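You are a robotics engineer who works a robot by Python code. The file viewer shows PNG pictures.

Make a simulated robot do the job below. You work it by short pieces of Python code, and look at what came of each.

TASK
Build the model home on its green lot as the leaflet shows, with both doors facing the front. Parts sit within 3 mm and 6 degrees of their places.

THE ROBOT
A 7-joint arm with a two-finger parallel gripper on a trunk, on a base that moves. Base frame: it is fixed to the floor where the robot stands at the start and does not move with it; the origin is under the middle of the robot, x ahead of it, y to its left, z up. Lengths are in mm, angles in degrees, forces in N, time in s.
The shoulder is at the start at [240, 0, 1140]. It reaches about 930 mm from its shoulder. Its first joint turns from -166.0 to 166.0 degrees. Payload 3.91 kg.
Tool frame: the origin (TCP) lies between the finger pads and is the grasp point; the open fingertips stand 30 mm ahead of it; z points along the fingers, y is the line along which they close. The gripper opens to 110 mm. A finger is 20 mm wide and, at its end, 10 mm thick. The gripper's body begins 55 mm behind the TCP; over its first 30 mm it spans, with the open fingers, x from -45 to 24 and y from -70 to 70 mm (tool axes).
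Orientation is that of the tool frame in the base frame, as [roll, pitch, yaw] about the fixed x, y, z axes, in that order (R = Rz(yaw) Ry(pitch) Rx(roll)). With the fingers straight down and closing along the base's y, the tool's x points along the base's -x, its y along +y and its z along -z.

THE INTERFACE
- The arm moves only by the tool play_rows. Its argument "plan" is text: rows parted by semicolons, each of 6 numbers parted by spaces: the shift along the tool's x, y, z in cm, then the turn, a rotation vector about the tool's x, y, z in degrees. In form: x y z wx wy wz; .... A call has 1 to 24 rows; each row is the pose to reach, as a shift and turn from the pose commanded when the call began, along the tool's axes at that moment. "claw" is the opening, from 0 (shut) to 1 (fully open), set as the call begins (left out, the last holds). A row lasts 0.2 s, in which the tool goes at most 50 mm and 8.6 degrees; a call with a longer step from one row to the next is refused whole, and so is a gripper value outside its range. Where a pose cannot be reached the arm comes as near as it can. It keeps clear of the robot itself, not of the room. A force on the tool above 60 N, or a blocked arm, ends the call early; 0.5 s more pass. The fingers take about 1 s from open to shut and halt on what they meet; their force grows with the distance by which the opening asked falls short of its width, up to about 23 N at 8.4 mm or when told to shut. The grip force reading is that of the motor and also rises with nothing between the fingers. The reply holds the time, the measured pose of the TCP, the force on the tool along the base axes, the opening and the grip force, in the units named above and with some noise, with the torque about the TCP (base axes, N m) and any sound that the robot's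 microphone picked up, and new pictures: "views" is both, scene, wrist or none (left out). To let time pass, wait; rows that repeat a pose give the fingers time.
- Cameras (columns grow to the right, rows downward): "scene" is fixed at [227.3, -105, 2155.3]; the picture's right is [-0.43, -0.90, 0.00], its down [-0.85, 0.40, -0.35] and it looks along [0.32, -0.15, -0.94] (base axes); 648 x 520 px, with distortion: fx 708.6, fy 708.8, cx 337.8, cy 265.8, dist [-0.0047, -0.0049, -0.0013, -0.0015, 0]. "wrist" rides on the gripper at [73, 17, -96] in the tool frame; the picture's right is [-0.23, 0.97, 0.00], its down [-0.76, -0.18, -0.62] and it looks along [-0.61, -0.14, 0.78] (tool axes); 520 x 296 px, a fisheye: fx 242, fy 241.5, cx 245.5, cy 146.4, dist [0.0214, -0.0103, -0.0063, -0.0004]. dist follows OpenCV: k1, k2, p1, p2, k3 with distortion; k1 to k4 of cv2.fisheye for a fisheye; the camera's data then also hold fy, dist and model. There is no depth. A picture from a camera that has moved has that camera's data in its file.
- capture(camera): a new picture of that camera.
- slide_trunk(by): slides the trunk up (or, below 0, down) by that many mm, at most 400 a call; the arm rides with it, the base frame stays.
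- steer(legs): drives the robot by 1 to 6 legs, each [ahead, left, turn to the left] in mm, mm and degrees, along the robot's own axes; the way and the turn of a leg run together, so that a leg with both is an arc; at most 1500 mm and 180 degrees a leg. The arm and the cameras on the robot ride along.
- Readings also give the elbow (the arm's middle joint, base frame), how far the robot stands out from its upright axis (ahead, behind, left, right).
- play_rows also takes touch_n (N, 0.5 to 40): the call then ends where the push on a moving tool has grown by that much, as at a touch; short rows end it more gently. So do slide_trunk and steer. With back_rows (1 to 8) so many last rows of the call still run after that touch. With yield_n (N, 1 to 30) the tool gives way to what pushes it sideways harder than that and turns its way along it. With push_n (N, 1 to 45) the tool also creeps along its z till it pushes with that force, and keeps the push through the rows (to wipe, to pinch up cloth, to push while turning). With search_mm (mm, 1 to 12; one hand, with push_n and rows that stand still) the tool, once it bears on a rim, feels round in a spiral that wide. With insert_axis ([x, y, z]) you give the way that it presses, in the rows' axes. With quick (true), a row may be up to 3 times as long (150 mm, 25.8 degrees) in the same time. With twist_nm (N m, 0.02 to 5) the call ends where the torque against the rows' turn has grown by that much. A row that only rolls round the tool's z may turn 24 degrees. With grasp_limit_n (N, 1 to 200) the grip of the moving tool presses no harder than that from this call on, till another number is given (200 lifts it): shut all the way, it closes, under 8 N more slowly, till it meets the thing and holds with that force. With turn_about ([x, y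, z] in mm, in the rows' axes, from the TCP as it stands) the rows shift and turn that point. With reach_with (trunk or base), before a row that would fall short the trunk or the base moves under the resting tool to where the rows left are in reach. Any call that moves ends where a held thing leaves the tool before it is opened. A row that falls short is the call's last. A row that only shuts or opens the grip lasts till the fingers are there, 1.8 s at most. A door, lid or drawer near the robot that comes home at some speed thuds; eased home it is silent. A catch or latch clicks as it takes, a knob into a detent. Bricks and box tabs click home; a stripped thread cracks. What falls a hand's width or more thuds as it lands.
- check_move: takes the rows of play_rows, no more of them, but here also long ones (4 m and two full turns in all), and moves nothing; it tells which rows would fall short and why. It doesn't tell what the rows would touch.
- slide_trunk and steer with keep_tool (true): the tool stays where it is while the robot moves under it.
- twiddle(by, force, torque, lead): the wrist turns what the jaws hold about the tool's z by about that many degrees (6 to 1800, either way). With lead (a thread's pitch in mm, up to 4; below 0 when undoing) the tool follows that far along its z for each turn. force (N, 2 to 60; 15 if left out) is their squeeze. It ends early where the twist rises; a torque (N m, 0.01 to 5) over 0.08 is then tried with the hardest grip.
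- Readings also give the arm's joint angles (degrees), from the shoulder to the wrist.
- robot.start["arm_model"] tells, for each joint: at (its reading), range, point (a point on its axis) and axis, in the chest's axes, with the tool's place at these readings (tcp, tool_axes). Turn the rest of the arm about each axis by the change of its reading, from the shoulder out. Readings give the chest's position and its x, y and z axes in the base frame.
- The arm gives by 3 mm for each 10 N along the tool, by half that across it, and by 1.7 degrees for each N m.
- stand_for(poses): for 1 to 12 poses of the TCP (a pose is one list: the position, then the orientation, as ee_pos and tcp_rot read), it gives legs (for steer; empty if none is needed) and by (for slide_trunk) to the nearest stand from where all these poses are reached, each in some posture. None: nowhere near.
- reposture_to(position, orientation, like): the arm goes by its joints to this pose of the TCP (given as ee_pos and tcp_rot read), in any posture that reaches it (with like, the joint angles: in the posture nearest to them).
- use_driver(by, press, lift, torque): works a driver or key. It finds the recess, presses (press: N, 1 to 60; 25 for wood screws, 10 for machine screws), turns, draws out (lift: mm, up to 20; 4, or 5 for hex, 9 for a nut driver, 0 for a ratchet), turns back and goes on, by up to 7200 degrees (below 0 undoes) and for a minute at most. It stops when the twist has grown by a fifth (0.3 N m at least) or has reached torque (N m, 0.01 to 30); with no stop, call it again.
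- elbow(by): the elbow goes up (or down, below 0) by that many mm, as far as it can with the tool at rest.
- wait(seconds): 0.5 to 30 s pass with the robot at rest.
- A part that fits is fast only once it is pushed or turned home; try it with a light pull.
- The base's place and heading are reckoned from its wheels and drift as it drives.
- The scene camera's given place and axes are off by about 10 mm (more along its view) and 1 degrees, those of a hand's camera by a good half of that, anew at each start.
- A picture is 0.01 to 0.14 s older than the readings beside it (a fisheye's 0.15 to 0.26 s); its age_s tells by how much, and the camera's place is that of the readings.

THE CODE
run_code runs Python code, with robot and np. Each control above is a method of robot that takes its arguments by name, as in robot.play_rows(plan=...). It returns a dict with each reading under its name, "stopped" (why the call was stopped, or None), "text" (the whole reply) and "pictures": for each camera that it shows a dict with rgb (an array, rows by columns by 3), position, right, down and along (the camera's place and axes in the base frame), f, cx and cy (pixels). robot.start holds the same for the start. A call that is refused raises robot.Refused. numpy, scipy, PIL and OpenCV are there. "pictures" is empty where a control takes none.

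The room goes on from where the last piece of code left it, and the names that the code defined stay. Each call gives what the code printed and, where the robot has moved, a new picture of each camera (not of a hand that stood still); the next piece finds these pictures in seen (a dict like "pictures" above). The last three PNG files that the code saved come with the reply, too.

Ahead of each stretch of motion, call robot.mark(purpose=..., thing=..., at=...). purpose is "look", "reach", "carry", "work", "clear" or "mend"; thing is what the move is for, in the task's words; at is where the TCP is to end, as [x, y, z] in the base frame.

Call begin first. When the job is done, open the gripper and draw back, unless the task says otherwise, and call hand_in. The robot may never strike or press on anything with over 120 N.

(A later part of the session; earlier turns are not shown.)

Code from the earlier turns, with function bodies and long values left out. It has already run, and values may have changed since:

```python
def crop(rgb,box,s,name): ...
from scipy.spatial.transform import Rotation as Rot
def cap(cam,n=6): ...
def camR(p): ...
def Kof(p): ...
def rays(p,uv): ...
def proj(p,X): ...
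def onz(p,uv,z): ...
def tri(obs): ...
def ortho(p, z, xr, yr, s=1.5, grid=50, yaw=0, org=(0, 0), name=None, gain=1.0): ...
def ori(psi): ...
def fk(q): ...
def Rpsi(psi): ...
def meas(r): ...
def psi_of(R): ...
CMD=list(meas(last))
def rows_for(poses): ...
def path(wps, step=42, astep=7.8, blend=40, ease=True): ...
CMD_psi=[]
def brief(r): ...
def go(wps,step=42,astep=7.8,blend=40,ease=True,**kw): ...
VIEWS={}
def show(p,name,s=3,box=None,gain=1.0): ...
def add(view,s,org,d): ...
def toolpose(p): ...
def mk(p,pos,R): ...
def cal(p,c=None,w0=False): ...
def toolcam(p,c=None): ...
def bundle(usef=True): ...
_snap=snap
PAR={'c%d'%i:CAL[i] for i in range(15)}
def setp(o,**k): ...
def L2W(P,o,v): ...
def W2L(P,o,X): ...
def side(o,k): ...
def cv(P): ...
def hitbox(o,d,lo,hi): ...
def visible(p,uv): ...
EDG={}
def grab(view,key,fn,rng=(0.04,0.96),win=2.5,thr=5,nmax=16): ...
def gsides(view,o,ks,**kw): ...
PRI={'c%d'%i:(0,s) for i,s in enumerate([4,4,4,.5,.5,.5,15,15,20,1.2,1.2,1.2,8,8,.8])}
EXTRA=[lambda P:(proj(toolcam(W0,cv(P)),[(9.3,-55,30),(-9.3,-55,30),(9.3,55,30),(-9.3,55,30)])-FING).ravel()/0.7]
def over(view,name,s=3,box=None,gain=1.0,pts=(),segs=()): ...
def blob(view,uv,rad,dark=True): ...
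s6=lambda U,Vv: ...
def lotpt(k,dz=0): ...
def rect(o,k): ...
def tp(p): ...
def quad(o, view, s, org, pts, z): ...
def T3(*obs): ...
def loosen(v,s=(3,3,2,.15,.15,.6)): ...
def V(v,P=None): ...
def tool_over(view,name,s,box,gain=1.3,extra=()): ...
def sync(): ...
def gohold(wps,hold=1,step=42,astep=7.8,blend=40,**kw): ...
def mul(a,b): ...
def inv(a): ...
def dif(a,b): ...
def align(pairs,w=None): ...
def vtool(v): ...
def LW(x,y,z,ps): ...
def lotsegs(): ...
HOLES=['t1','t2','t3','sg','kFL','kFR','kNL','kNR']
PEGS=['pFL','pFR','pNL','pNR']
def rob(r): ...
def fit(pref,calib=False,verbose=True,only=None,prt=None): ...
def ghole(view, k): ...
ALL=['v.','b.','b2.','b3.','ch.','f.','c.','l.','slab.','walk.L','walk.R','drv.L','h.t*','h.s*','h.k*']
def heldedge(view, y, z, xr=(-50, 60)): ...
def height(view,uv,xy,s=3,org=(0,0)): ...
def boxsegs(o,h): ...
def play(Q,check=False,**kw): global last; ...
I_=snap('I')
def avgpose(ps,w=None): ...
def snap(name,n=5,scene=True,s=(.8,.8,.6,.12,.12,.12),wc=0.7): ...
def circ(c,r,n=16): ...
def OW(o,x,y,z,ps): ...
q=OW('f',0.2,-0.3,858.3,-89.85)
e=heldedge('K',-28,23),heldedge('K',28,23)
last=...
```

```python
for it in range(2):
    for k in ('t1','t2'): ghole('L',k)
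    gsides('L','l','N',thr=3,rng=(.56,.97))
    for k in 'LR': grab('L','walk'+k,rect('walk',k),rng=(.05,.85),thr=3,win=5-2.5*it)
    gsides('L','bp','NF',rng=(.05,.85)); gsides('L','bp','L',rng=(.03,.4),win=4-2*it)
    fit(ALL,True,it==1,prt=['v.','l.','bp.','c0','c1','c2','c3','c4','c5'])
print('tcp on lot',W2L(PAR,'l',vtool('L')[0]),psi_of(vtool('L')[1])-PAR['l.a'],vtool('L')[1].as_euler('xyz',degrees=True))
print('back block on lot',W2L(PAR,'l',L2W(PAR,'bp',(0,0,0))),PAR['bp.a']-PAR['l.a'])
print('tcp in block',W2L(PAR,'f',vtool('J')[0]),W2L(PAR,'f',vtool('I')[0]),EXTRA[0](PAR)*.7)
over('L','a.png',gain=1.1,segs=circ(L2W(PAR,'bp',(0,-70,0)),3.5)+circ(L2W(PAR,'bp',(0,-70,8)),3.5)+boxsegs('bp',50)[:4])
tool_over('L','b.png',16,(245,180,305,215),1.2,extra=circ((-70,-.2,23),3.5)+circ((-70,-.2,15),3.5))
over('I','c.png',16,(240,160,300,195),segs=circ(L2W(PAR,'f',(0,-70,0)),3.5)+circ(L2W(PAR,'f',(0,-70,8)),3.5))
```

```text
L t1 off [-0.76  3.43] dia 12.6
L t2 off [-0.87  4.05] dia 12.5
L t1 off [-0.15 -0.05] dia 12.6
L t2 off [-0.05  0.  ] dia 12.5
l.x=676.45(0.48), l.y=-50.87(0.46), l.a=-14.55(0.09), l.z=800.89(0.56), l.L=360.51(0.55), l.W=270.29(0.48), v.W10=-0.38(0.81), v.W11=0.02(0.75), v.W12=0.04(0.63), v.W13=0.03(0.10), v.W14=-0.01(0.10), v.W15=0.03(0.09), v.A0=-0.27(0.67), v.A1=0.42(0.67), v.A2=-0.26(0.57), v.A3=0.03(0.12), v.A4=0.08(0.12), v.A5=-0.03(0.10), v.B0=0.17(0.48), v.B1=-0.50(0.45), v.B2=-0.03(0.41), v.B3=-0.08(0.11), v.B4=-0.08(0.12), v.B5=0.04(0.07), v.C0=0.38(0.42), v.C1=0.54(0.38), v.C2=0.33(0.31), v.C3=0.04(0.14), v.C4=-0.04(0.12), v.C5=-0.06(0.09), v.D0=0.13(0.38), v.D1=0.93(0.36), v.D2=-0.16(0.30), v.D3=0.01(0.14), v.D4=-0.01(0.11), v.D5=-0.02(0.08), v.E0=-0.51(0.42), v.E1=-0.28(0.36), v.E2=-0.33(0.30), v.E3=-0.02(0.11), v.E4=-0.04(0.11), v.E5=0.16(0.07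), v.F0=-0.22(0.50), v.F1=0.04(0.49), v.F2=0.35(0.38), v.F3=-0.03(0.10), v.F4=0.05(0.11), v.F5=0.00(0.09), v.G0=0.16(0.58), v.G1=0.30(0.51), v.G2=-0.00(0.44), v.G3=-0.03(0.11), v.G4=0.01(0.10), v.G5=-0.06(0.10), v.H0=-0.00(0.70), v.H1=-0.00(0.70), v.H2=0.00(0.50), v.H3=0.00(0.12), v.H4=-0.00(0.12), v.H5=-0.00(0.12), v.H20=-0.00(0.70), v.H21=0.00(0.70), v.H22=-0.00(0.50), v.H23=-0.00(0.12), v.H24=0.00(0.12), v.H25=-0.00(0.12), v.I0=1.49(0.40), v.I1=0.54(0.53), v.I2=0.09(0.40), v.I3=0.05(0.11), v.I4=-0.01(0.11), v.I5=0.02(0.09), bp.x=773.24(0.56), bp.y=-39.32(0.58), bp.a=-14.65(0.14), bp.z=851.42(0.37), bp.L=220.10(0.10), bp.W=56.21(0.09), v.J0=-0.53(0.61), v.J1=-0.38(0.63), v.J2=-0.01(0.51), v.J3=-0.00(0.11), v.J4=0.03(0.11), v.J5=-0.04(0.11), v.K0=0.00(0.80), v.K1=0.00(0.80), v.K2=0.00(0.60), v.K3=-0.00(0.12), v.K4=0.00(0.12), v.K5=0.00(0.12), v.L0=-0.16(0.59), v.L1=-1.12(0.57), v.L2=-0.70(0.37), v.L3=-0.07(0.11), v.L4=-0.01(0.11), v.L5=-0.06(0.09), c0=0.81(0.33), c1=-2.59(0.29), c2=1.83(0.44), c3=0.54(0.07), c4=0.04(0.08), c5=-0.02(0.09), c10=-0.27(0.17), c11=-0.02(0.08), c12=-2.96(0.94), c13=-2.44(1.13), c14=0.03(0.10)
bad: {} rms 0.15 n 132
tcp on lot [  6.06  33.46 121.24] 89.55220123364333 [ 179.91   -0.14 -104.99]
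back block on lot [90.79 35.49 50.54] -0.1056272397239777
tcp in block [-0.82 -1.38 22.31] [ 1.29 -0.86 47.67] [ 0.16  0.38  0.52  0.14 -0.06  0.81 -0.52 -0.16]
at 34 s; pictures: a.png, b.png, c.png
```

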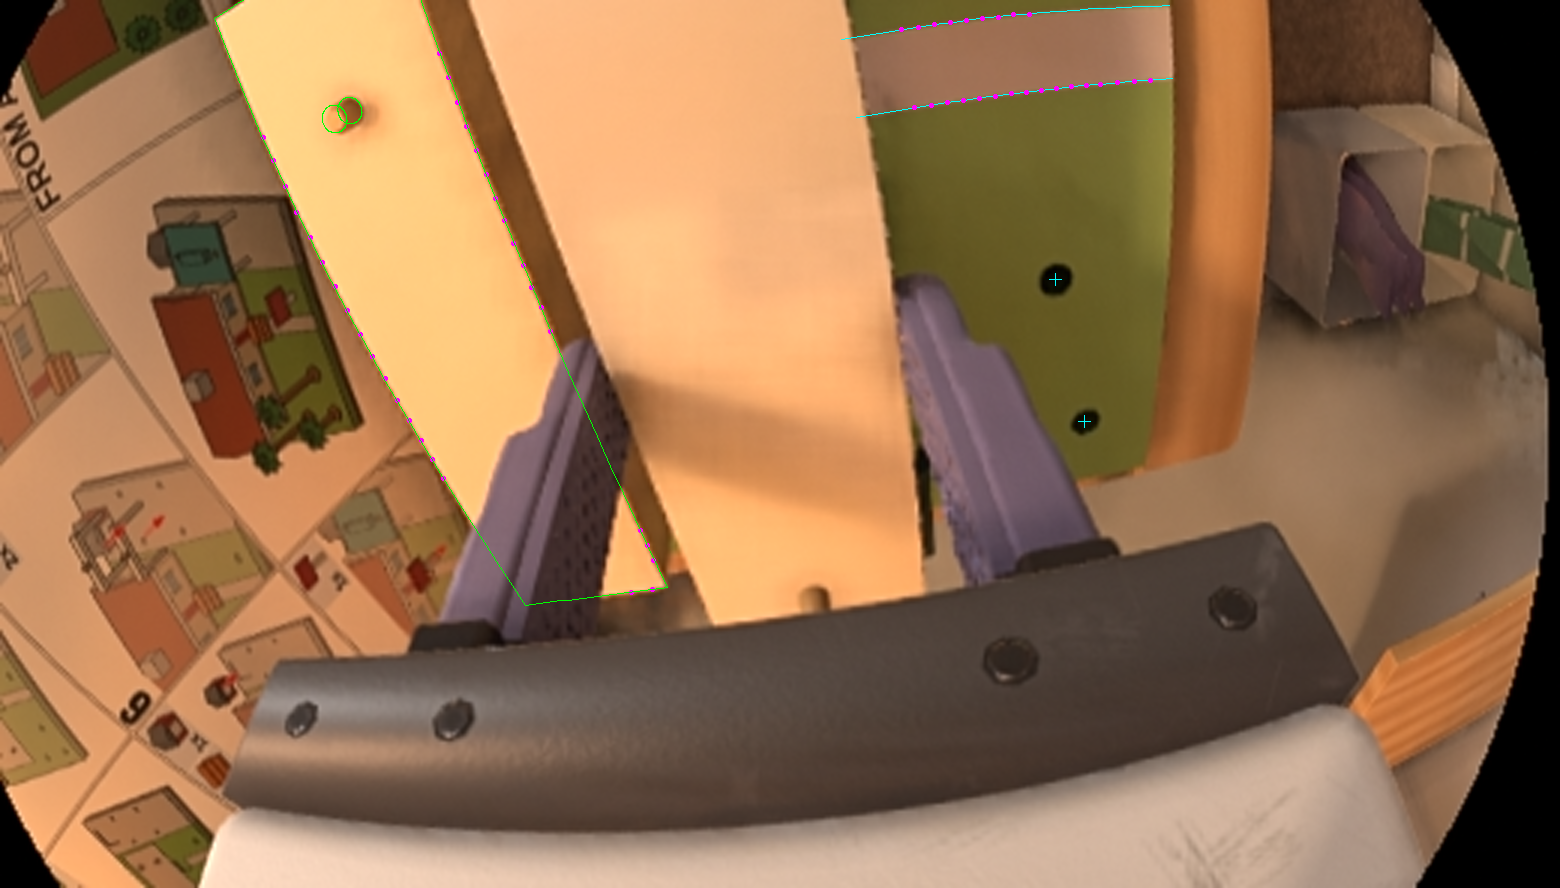

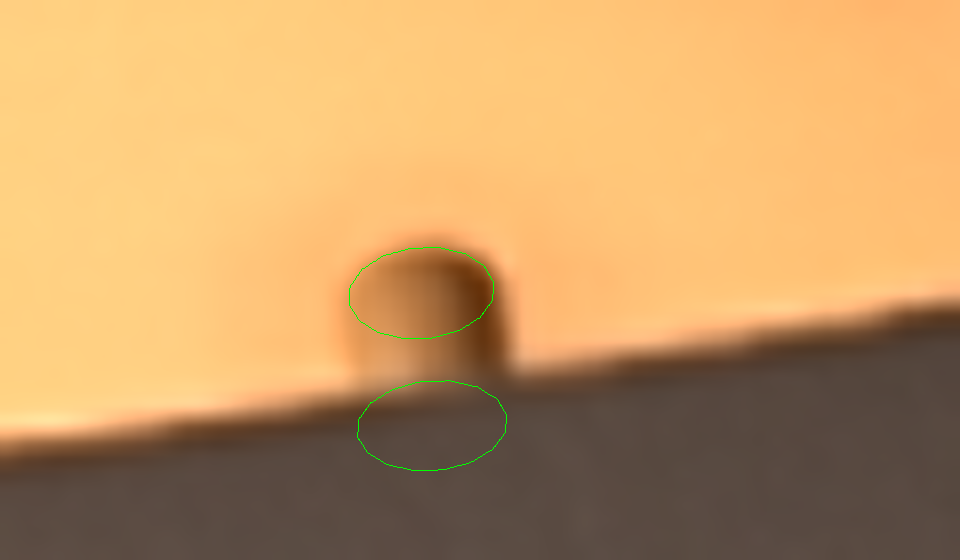

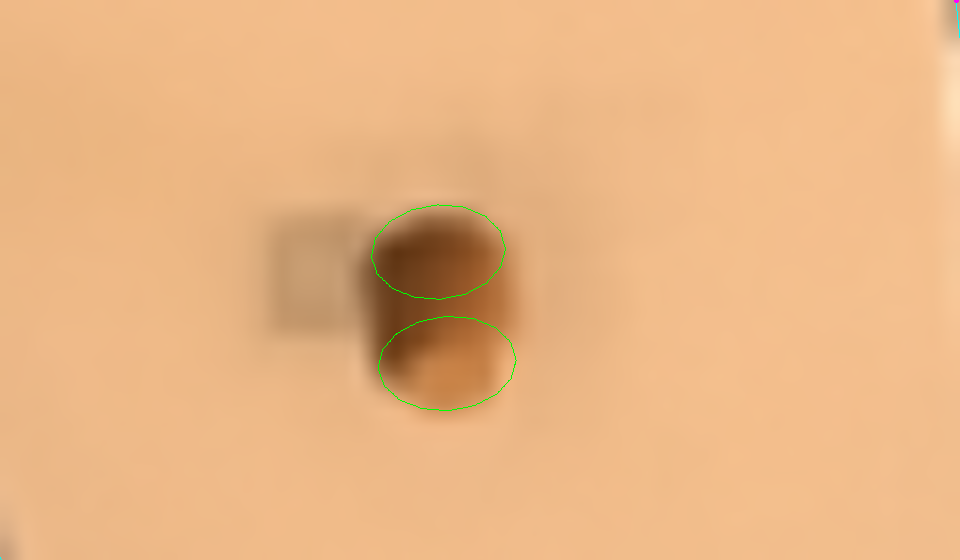

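```python
CMD[:]=vtool('L')
gohold([LW(33.0,36,896,89.8)],step=14,hold=1)
M=snap('M')
for it in range(2):
    for k in ('t1','t2'): ghole('M',k)
    gsides('M','l','N',thr=3,rng=(.05,.4))
    for k in 'LR': grab('M','walk'+k,rect('walk',k),rng=(.05,.9),thr=3,win=4-2*it)
    gsides('M','bp','F',rng=(.05,.85))
    fit(ALL,True,it==1,prt=['v.M','v.L','l.','bp.','c0','c1','c2','c3','c4','c5'])
def where(v,o='l'):
    t,R=vtool(v); print('tcp in',o,W2L(PAR,o,t),'z %.1f'%t[2],'psi %.2f'%((psi_of(R)-PAR[o+'.a']+180)%360-180),R.as_euler('xyz',degrees=True),'vs cmd',dif((t,R),VIEWS[v]['cmd']))
where('M'); print(heldedge('M',28,23))
over('M','a.png',gain=1.1,segs=lotsegs())
```

```text
t 34.7 pos [717.6, -23.7, 896.5] psi 75.4 rot [179.8, -0.2, -104.6] F [0.2, -0.3, -2.0] T [0.02, -0.01, -0.01] w 55.4 gf 23.2 stop None
   cmd [717.43 -24.31 896.  ] q [-88.8, 81.6, 88.3, 96.9, -82.0, -92.8, -96.2] elbow [370.8, 71.6, 1088.0] chest [149.0, -243.4, 1140.5]
   >> joints allow a turn about the tool's z of: [260.0, -80.0]
M meas-cmd [ 0.17  0.61  0.5  -0.14  0.24  0.15] pic-cmd [ 0.81  0.69 -0.02 -0.06  0.24  0.2 ]
M t1 off [0.82 1.59] dia 12.4
M t2 off [0.87 1.52] dia 12.7
M t1 off [0.12 0.14] dia 12.4
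M t2 off [ 0.13 -0.03] dia 12.7
l.x=676.64(0.42), l.y=-50.66(0.41), l.a=-14.56(0.08), l.z=801.00(0.55), l.L=360.59(0.55), l.W=270.37(0.47), bp.x=773.52(0.50), bp.y=-39.10(0.52), bp.a=-14.68(0.13), bp.z=851.43(0.36), bp.L=220.10(0.10), bp.W=56.21(0.09), v.L0=0.12(0.52), v.L1=-0.84(0.50), v.L2=-0.73(0.35), v.L3=-0.05(0.10), v.L4=-0.01(0.11), v.L5=-0.08(0.09), v.M0=-0.61(0.51), v.M1=-0.61(0.50), v.M2=-0.03(0.33), v.M3=-0.05(0.11), v.M4=0.00(0.11), v.M5=0.06(0.10), c0=0.94(0.31), c1=-2.54(0.28), c2=1.67(0.41), c3=0.53(0.06), c4=0.05(0.08), c5=-0.01(0.08), c10=-0.27(0.17), c11=-0.03(0.08), c12=-2.68(0.91), c13=-2.28(1.11), c14=0.03(0.10)
bad: {} rms 0.15 n 138
tcp in l [32.66 35.56 95.14] z 896.1 psi 90.00 [ 179.85   -0.17 -104.55] vs cmd [-0.25 -0.14  0.15 -0.13  0.18  0.19]
(np.float64(27.931854284354326), np.float64(-0.046944668795437655))
at 35 s; pictures: scene, wrist, a.png
```

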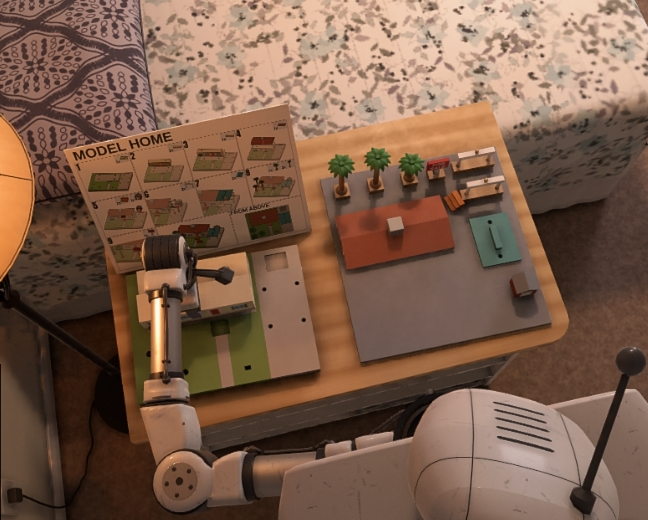

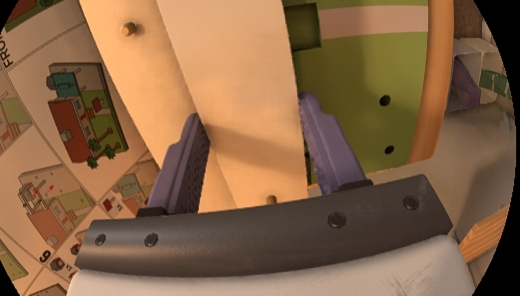

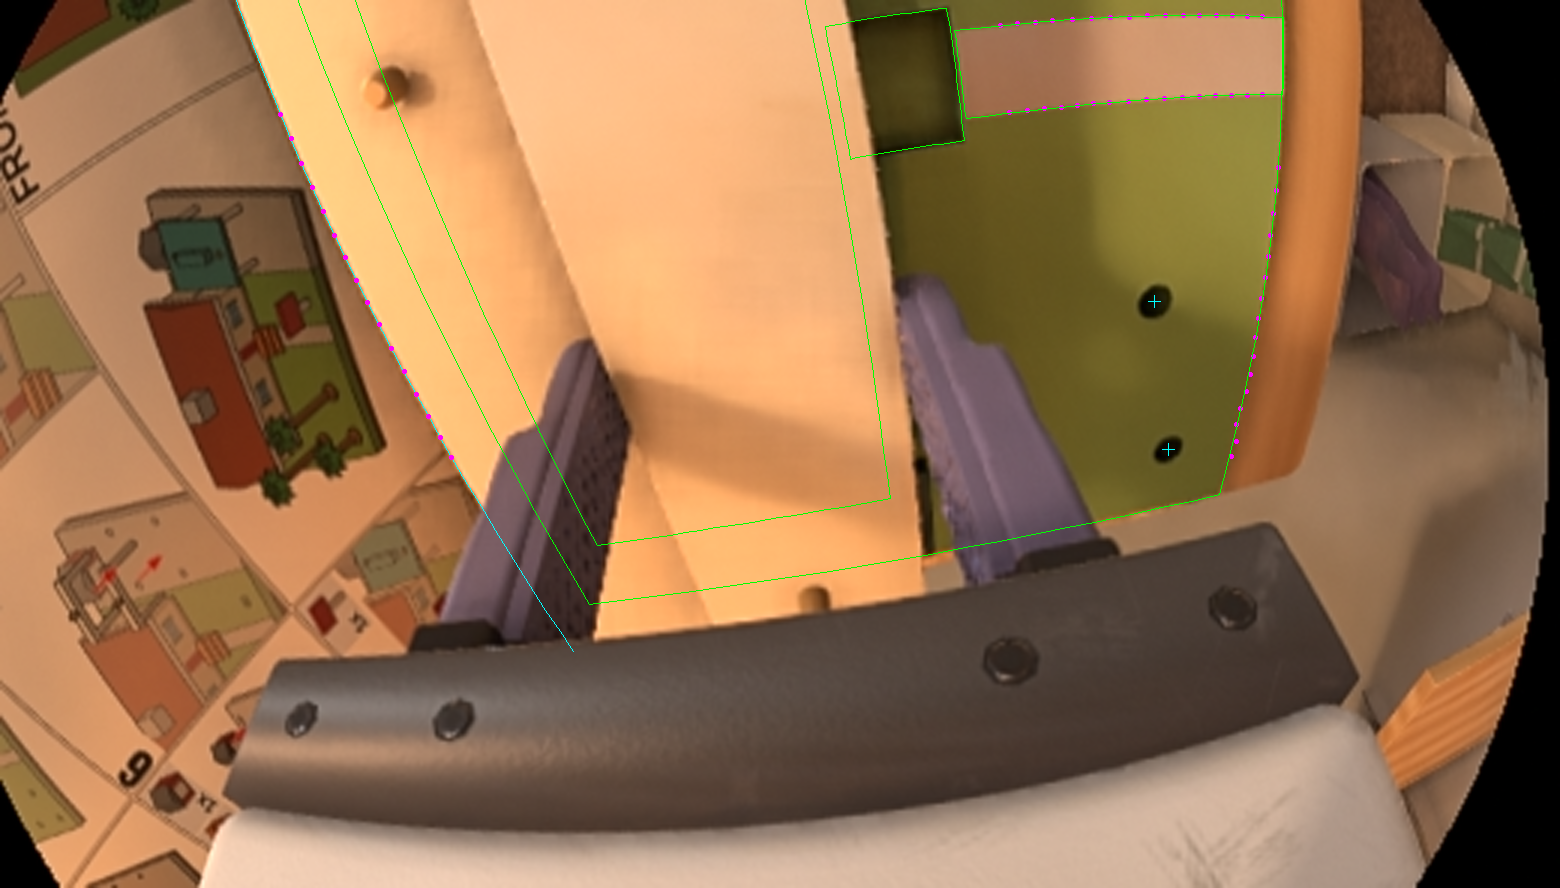

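```python
def adopt(v,rot=0.5):
    t,R=vtool(v); CMD[:]=[t,avgpose([(t,CMD[1]),(t,R)],[1-rot+1e-9,rot+1e-9])[1]]
adopt('M')
r=play([LW(33.4,36,z,89.85) for z in (893,890,887,884.5,882.3)],touch_n=4)
N_=snap('N'); print(heldedge('N',28,23))
over('N','a.png',gain=1.1,segs=lotsegs()+boxsegs('bp',50)[:4])
```

```text
t 36.7 pos [718.6, -23.8, 884.9] psi 75.4 rot [-180.0, -0.1, -104.6] F [-0.5, -0.3, -0.7] T [0.01, -0.09, 0.01] w 55.4 gf 23.0 stop stopped in row 5: the force on the tool changed by as much as was asked; the commanded pose now lies on the row's line, as far along as the tool got
   cmd [718.01 -24.21 884.17] q [-88.7, 80.6, 89.1, 96.5, -80.9, -92.0, -95.9] elbow [371.9, 70.6, 1080.5] chest [148.8, -243.4, 1140.5]
   >> joints allow a turn about the tool's z of: [260.0, -80.0]
   >> stopped in row 5: the force on the tool changed by as much as was asked; the commanded pose now lies on the row's line, as far along as the tool got
N meas-cmd [ 0.59  0.41  0.73 -0.1   0.03  0.11] pic-cmd [ 0.86  2.39 -0.73 -0.01  0.08  0.2 ]
(np.float64(27.92422059123467), np.float64(-0.05100420150528573))
at 37 s; pictures: scene, wrist, a.png
```

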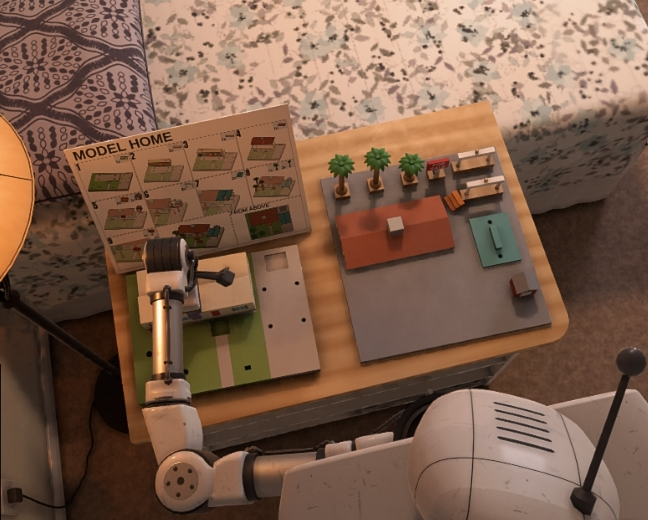

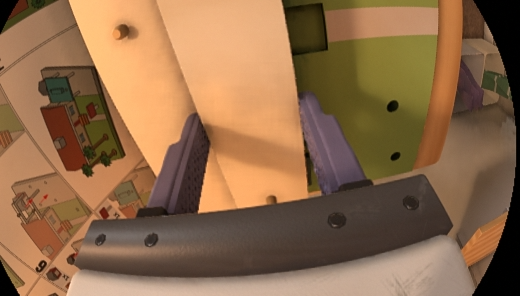

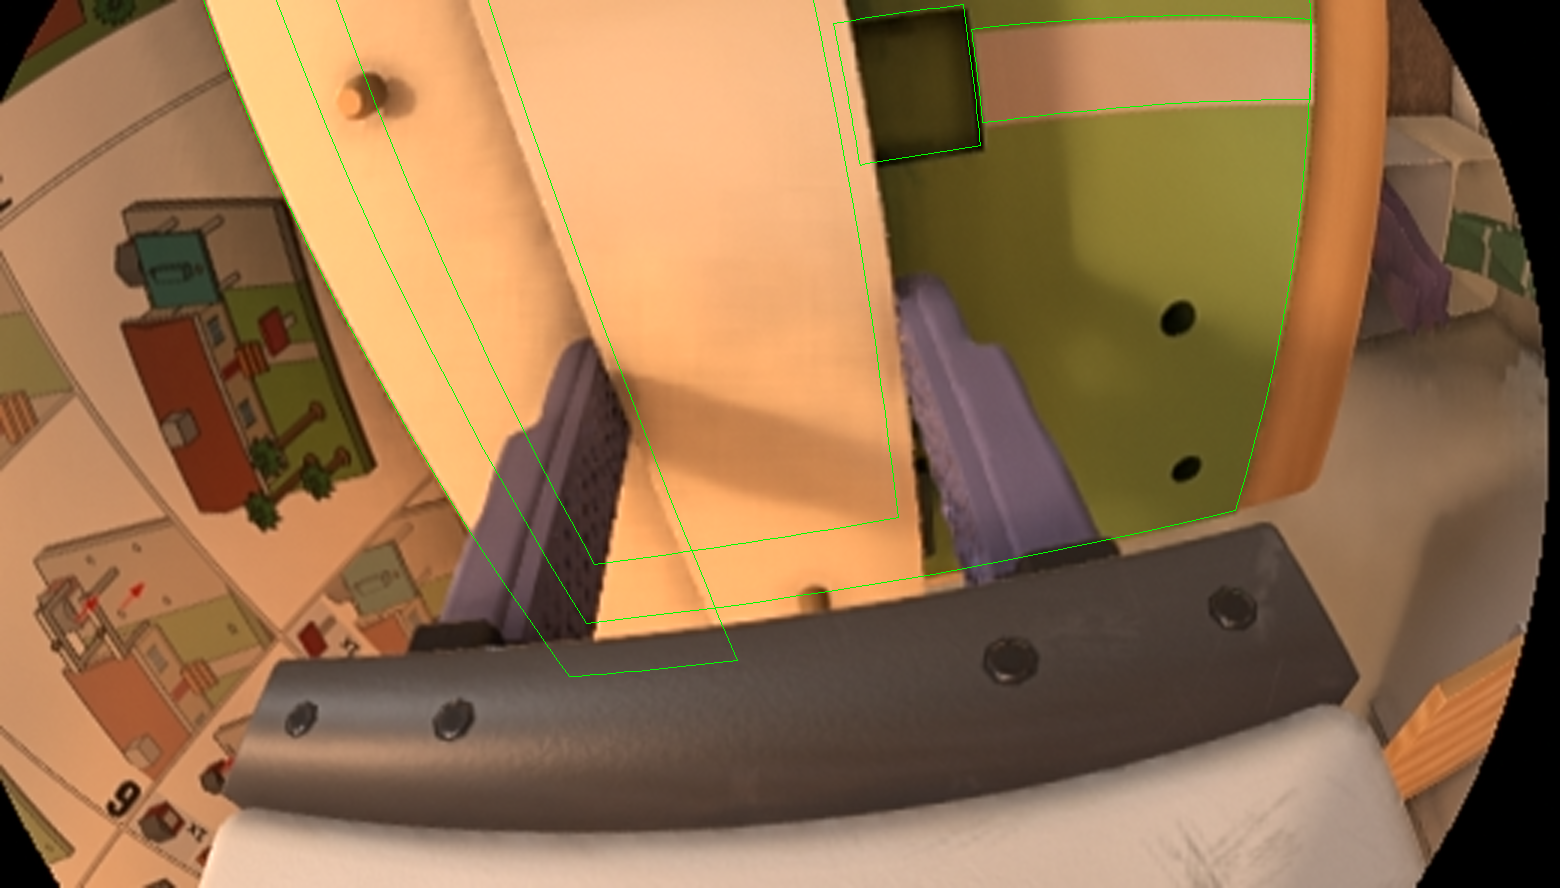

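```python
for it in range(2):
    for k in ('t1','t2'): ghole('N',k)
    for k in ('t1','t2','t3'): ghole('H',k)
    for v in 'NH':
        gsides(v,'l','N',thr=3,rng=(.05,.4))
        for k in 'LR': grab(v,'walk'+k,rect('walk',k),rng=(.05,.9),thr=3,win=4-2*it)
    gsides('N','bp','F',rng=(.05,.85)); grab('H','slabN',rect('slab','N'),rng=(.05,.5),thr=3)
    fit(ALL,True,it==1,prt=['v.N','v.H','l.','bp.','c0','c1','c2','c3','c4','c5'])
where('N'); where('H')
for x in (33.5,34): print(height('H',(406,65),L2W(PAR,'l',(x,106,0))),height('G',(453,49),L2W(PAR,'l',(x,106,0))))
over('H','a.png',16,(115,0,175,40),1.4,segs=circ(L2W(PAR,'l',(33.6,106,0)),4)+circ(L2W(PAR,'l',(33.6,106,12)),3))
last=robot.wait(seconds=0.5); brief(last)
```

```text
N t1 off [-0.94  1.64] dia 12.7
N t2 off [-0.87  1.82] dia 12.8
H t1 off [-1.44 -0.3 ] dia 12.9
H t2 off [-1.82 -0.29] dia 12.6
H t3 off [-1.97 -0.16] dia 12.8
N t1 off [-0.1   0.13] dia 12.6
N t2 off [0.04 0.03] dia 12.7
H t1 off [0.23 0.18] dia 12.8
H t2 off [0.   0.02] dia 12.6
H t3 off [-0.21  0.08] dia 12.8
l.x=676.38(0.35), l.y=-50.52(0.36), l.a=-14.53(0.08), l.z=801.34(0.51), l.L=360.48(0.51), l.W=270.18(0.45), v.H0=0.67(0.46), v.H1=0.02(0.45), v.H2=-0.30(0.39), v.H3=-0.01(0.10), v.H4=-0.01(0.10), v.H5=-0.06(0.10), v.H20=-0.00(0.70), v.H21=0.00(0.70), v.H22=0.00(0.50), v.H23=0.00(0.12), v.H24=-0.00(0.12), v.H25=-0.00(0.12), bp.x=773.34(0.43), bp.y=-38.92(0.45), bp.a=-14.66(0.12), bp.z=851.48(0.36), bp.L=220.10(0.10), bp.W=56.21(0.09), v.N0=-0.00(0.46), v.N1=-0.72(0.45), v.N2=-0.31(0.31), v.N3=-0.06(0.10), v.N4=-0.03(0.11), v.N5=0.03(0.10), c0=1.06(0.29), c1=-2.49(0.27), c2=1.61(0.40), c3=0.54(0.06), c4=0.04(0.08), c5=-0.02(0.08), c10=-0.22(0.16), c11=-0.01(0.07), c12=-2.65(0.88), c13=-2.27(1.09), c14=0.04(0.10)
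bad: {} rms 0.15 n 151
tcp in l [34.14 36.36 82.52] z 883.9 psi 89.97 [-179.98   -0.1  -104.56] vs cmd [ 0.53  0.32 -0.31 -0.1   0.01  0.15]
tcp in l [91.52 34.72 64.97] z 866.3 psi -89.90 [179.99   0.    75.57] vs cmd [ 0.28  0.93  0.   -0.03 -0.1   0.17]
(np.float64(812.8), 1.3) (np.float64(814.0), 0.5)
(np.float64(813.8), 1.3) (np.float64(815.2), 0.5)
t 37.2 pos [718.6, -23.8, 884.9] psi 75.4 rot [179.9, -0.1, -104.6] F [-0.6, 0.3, 0.4] T [0.02, -0.03, -0.02] w 55.4 gf 22.8 stop None
   cmd [718.01 -24.21 884.17] q [-88.7, 80.6, 89.1, 96.4, -80.9, -92.0, -95.9] elbow [371.9, 70.6, 1080.5] chest [148.8, -243.4, 1140.5]
   >> mean force: [-0.39, 0.42, -0.15]
at 37 s; pictures: scene, wrist, a.png
```

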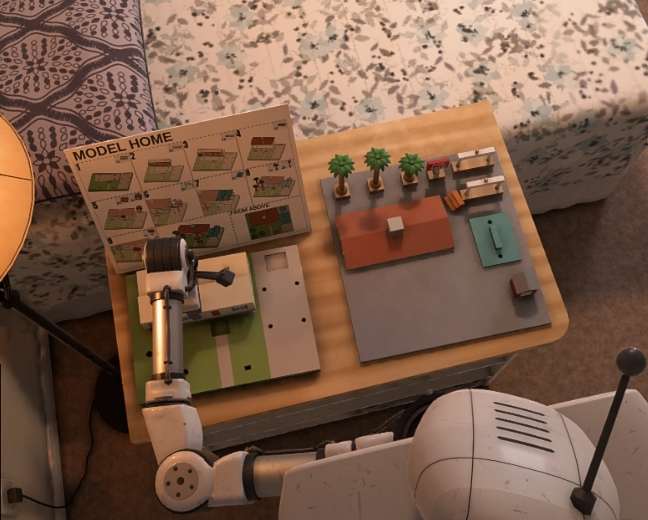

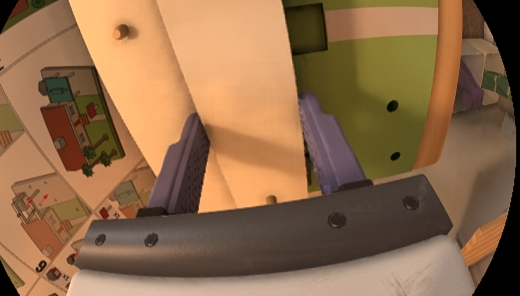

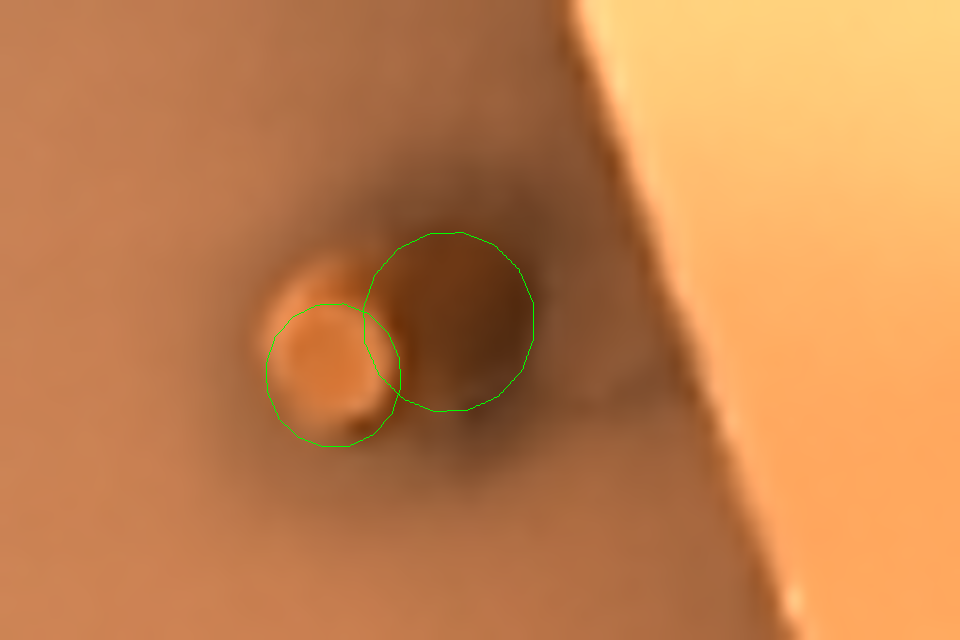

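```python
def rel(dx=0,dy=0,dz=0,dps=0):
    a=np.radians(PAR['l.a']); p=CMD[0]; ps=psi_of(CMD[1]); ps=CMD_psi[0]+((ps-CMD_psi[0]+180)%360-180)
    return (p[0]+np.cos(a)*dx-np.sin(a)*dy,p[1]+np.sin(a)*dx+np.cos(a)*dy,p[2]+dz,ps+dps)
robot.mark(purpose="work",thing="front wall block",at=list(rel(dz=-2)[:3]))
r=play([rel(dz=-1.5),rel(dz=-3)])
O=snap('O'); print(heldedge('O',28,23))
```

```text
t 37.6 pos [718.5, -23.8, 884.8] psi 75.4 rot [-179.9, -0.1, -104.6] F [0.2, 0.2, 3.0] T [-0.04, -0.18, -0.04] w 55.4 gf 22.4 stop None
   cmd [718.01 -24.21 881.17] q [-88.7, 80.5, 89.1, 96.5, -80.7, -91.9, -95.9] elbow [370.7, 72.2, 1080.2] chest [149.8, -243.9, 1140.9]
   >> joints allow a turn about the tool's z of: [260.0, -80.0]
O meas-cmd [ 0.49  0.41  3.63 -0.12 -0.07  0.11] pic-cmd [ 0.33  2.03  3.29 -0.07 -0.06  0.26]
(np.float64(27.976253503636848), np.float64(-0.05907799391212911))
at 38 s; pictures: scene, wrist
```

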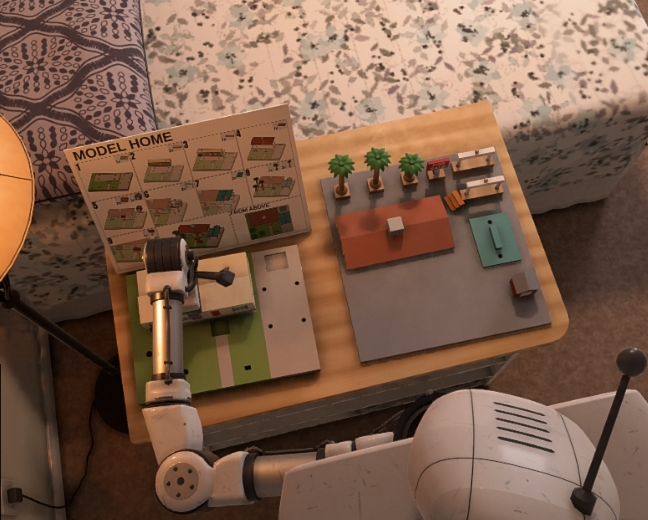

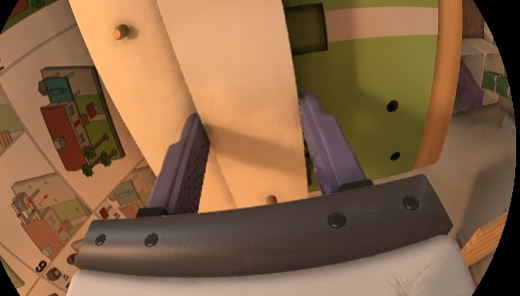

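```python
robot.mark(purpose="clear",thing="front wall block",at=list(rel(dz=4)[:3]))
play([rel(dz=3.5)])
play([rel()],claw=63/110)
Pv=snap('P')
for z in (23,32,33,34): print(z,heldedge('P',28,z))
over('P','a.png',gain=1.1,segs=boxsegs('bp',50)[:4]); show(VIEWS['SP'],'b.png',8,(115,235,290,345),1.5)
```

```text
t 38.1 pos [718.6, -23.8, 885.1] psi 75.4 rot [179.9, -0.2, -104.6] F [0.2, -0.9, -1.8] T [0.02, 0.01, 0.02] w 55.4 gf 22.9 stop None
   cmd [718.01 -24.21 884.67] q [-88.7, 80.6, 89.0, 96.5, -80.9, -92.1, -95.9] elbow [371.2, 71.0, 1081.8] chest [151.1, -242.3, 1141.5]
   >> joints allow a turn about the tool's z of: [260.0, -80.0]
t 38.8 pos [718.7, -23.8, 885.0] psi 75.4 rot [179.9, -0.2, -104.6] F [0.4, 0.2, -0.3] T [-0.01, -0.01, 0.01] w 62.3 gf 0.0 stop None
   cmd [718.01 -24.21 884.67] q [-88.6, 80.5, 89.0, 96.4, -80.9, -92.2, -95.8] elbow [371.2, 71.0, 1081.8] chest [150.8, -242.3, 1141.6]
   >> mean force: [-0.04, 0.41, -0.41]
   >> joints allow a turn about the tool's z of: [260.0, -80.0]
P meas-cmd [ 0.69  0.41  0.33 -0.17  0.15  0.11] pic-cmd [ 1.58  2.2  -1.43 -0.14  0.17  0.22]
23 (np.float64(27.491312793424832), np.float64(-0.10317502344445963))
32 (np.float64(28.458654260997537), np.float64(-0.14475006473149057))
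33 (np.float64(28.566065591112046), np.float64(-0.14467698759793435))
34 (np.float64(28.667545520129533), np.float64(-0.13415832133500205))
at 39 s; pictures: scene, wrist, a.png, b.png
```

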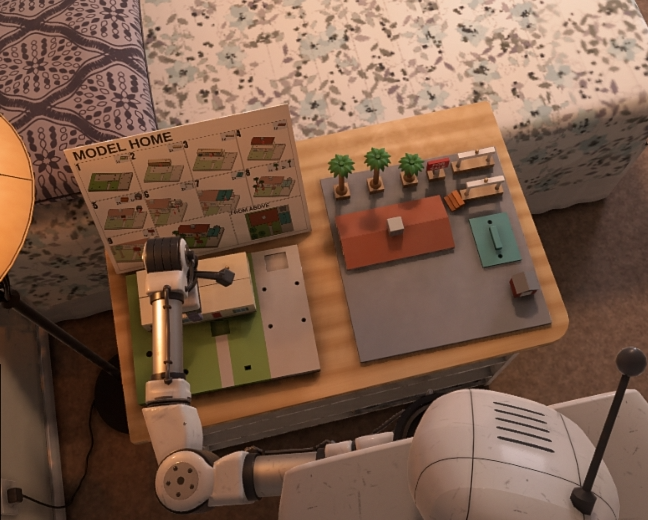

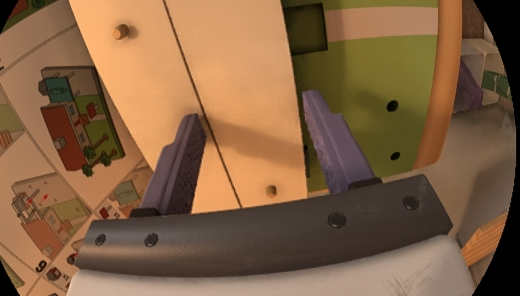

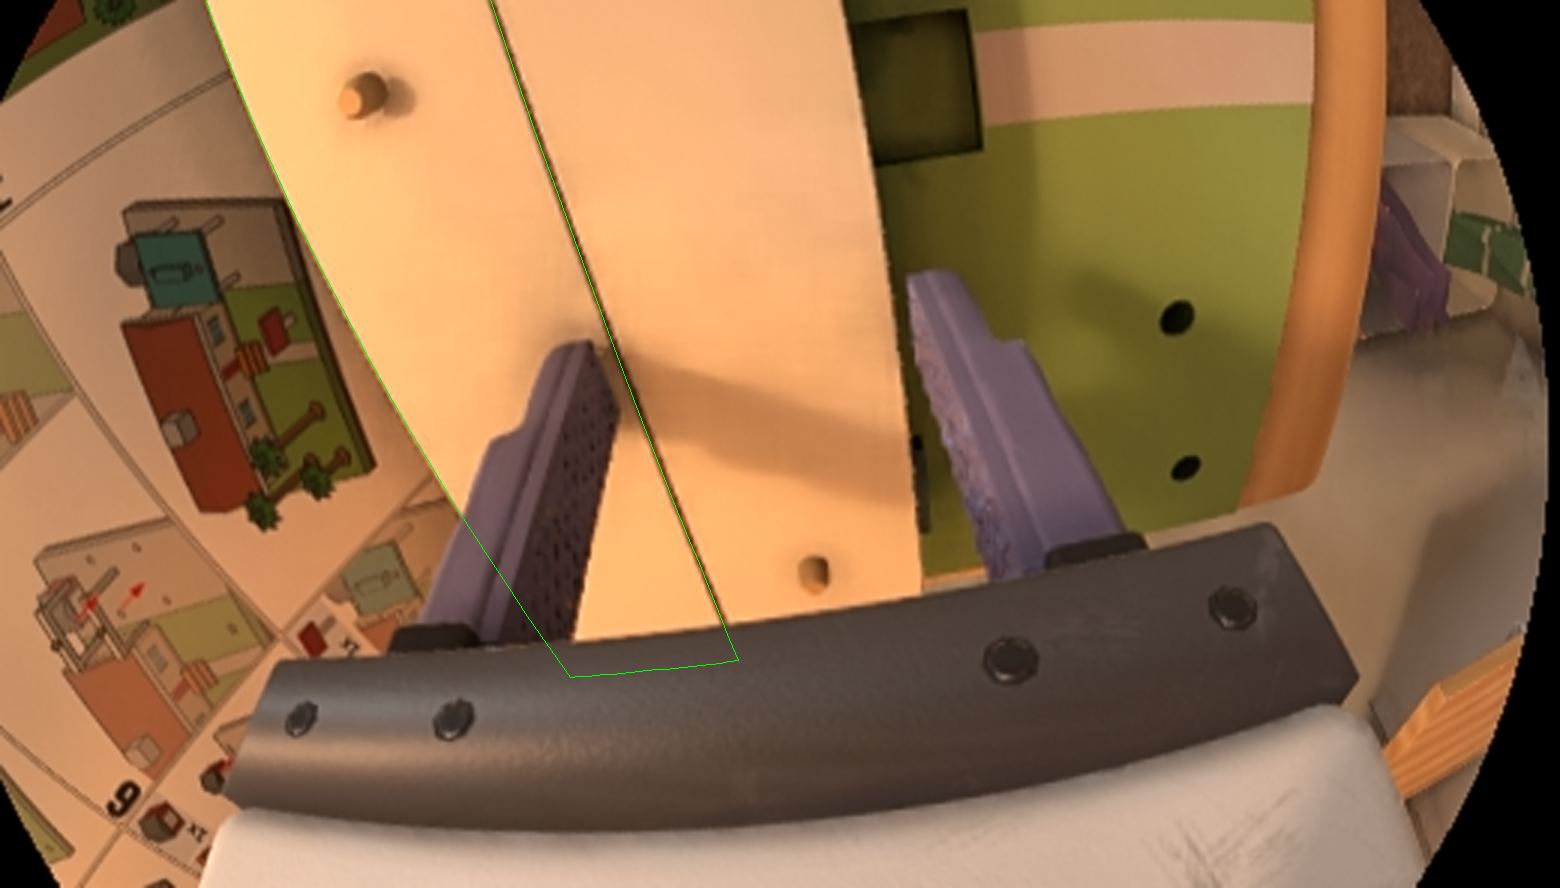

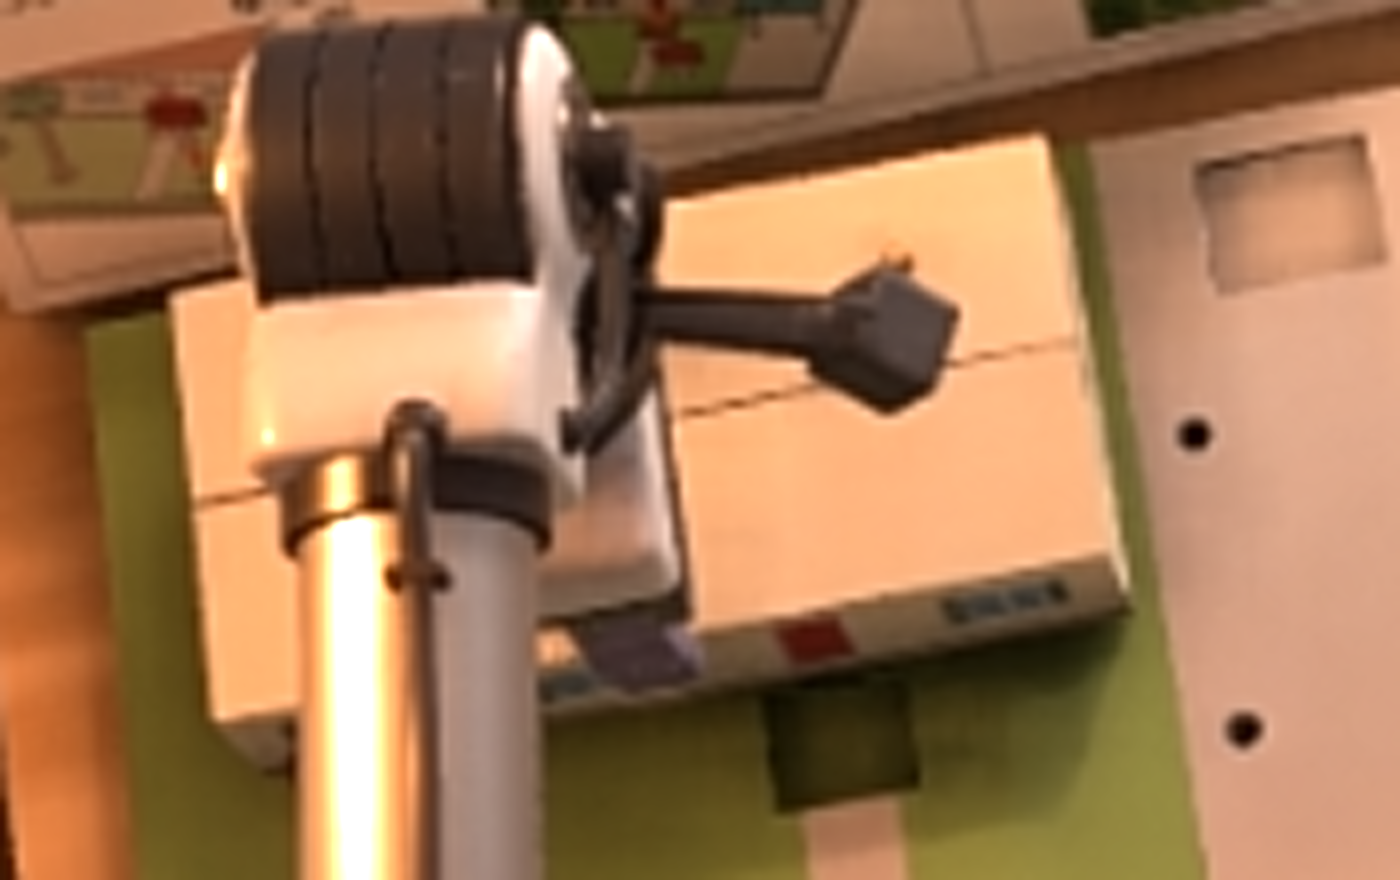

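```python
print(T3(('A',(1013,88)),('B',(920,381)),('I',(1229,269))),T3(('A',(1155,262)),('I',(1463,243)),('D',(1332,402))),T3(('I',(1393,276)),('D',(1225,464)),('A',(1105,190))))
setp('r',x=702,y=-459,a=-13.3,z=795,L=232,W=124,H=20)
def ridge(o): return lambda P:[L2W(P,o,(0,j*P[o+'.L']/2,P[o+'.H'])) for j in (1,-1)]
def rake(o,i,j): return lambda P:[L2W(P,o,(i*P[o+'.W']/2,j*P[o+'.L']/2,0)),L2W(P,o,(0,j*P[o+'.L']/2,P[o+'.H']))]
def roofsegs(o): return [side(o,'N')(PAR),side(o,'F')(PAR),ridge(o)(PAR)]+[rake(o,i,j)(PAR) for i in(1,-1) for j in(1,-1)]
for it in range(3):
    w=4-it
    gsides('SL','r','NF',win=w)
    for i in(1,-1):
        for j in(1,-1): grab('SL','rk%d%d'%(i,j),rake('r',i,j),win=w)
    for v in 'BDI': gsides(v,'r','NF',win=w); grab(v,'ridge',ridge('r'),rng=(.65,.97),win=w,thr=2); grab(v,'rk-1-1',rake('r',-1,-1),win=w)
    gsides('A','r','NF',win=w)
    fit(['r.'],verbose=it==2)
ALL.append('r.'); fit(ALL,True,prt=['r.','ch.'])
print('chimney on roof',W2L(PAR,'r',L2W(PAR,'ch',(0,0,0))))
over('SL','a.png',5,(310,130,570,370),1.2,segs=roofsegs('r')+boxsegs('ch',10)[:4]); over('A','b.png',6,(300,0,520,150),segs=roofsegs('r'))
```

```text
(array([ 615.02, -556.81,  795.39]), [array([0.3, 0.2]), array([-0. ,  0.1]), array([-0.5, -0. ])]) (array([ 735.49, -585.29,  796.55]), [array([-0.1,  0.3]), array([ 0.3, -0.9]), array([-0.6,  0.6])]) (array([ 675.38, -571.  ,  813.3 ]), [array([ 0.5, -0.5]), array([-2.5, -0. ]), array([0.9, 1.1])])
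r.x=700.96(0.16), r.y=-456.93(0.14), r.a=-13.12(0.08), r.z=796.82(0.31), r.L=232.74(0.22), r.W=123.95(0.20), r.H=17.53(0.27)
bad: {('B', 'ridge'): 0.87, ('I', 'rk-1-1'): 0.77} rms 0.30 n 20
ch.x=702.19(0.52), ch.y=-458.46(0.44), ch.a=-13.25(0.40), ch.z=834.99(0.71), ch.L=28.55(0.17), ch.W=28.11(0.19), r.x=701.08(0.45), r.y=-457.07(0.42), r.a=-13.10(0.10), r.z=796.67(0.73), r.L=232.72(0.34), r.W=124.05(0.30), r.H=17.56(0.28)
bad: {('B', 'ridge'): 0.84} rms 0.16 n 171
chimney on roof [ 1.4  -1.1  38.31]
at 39 s; pictures: a.png, b.png
```

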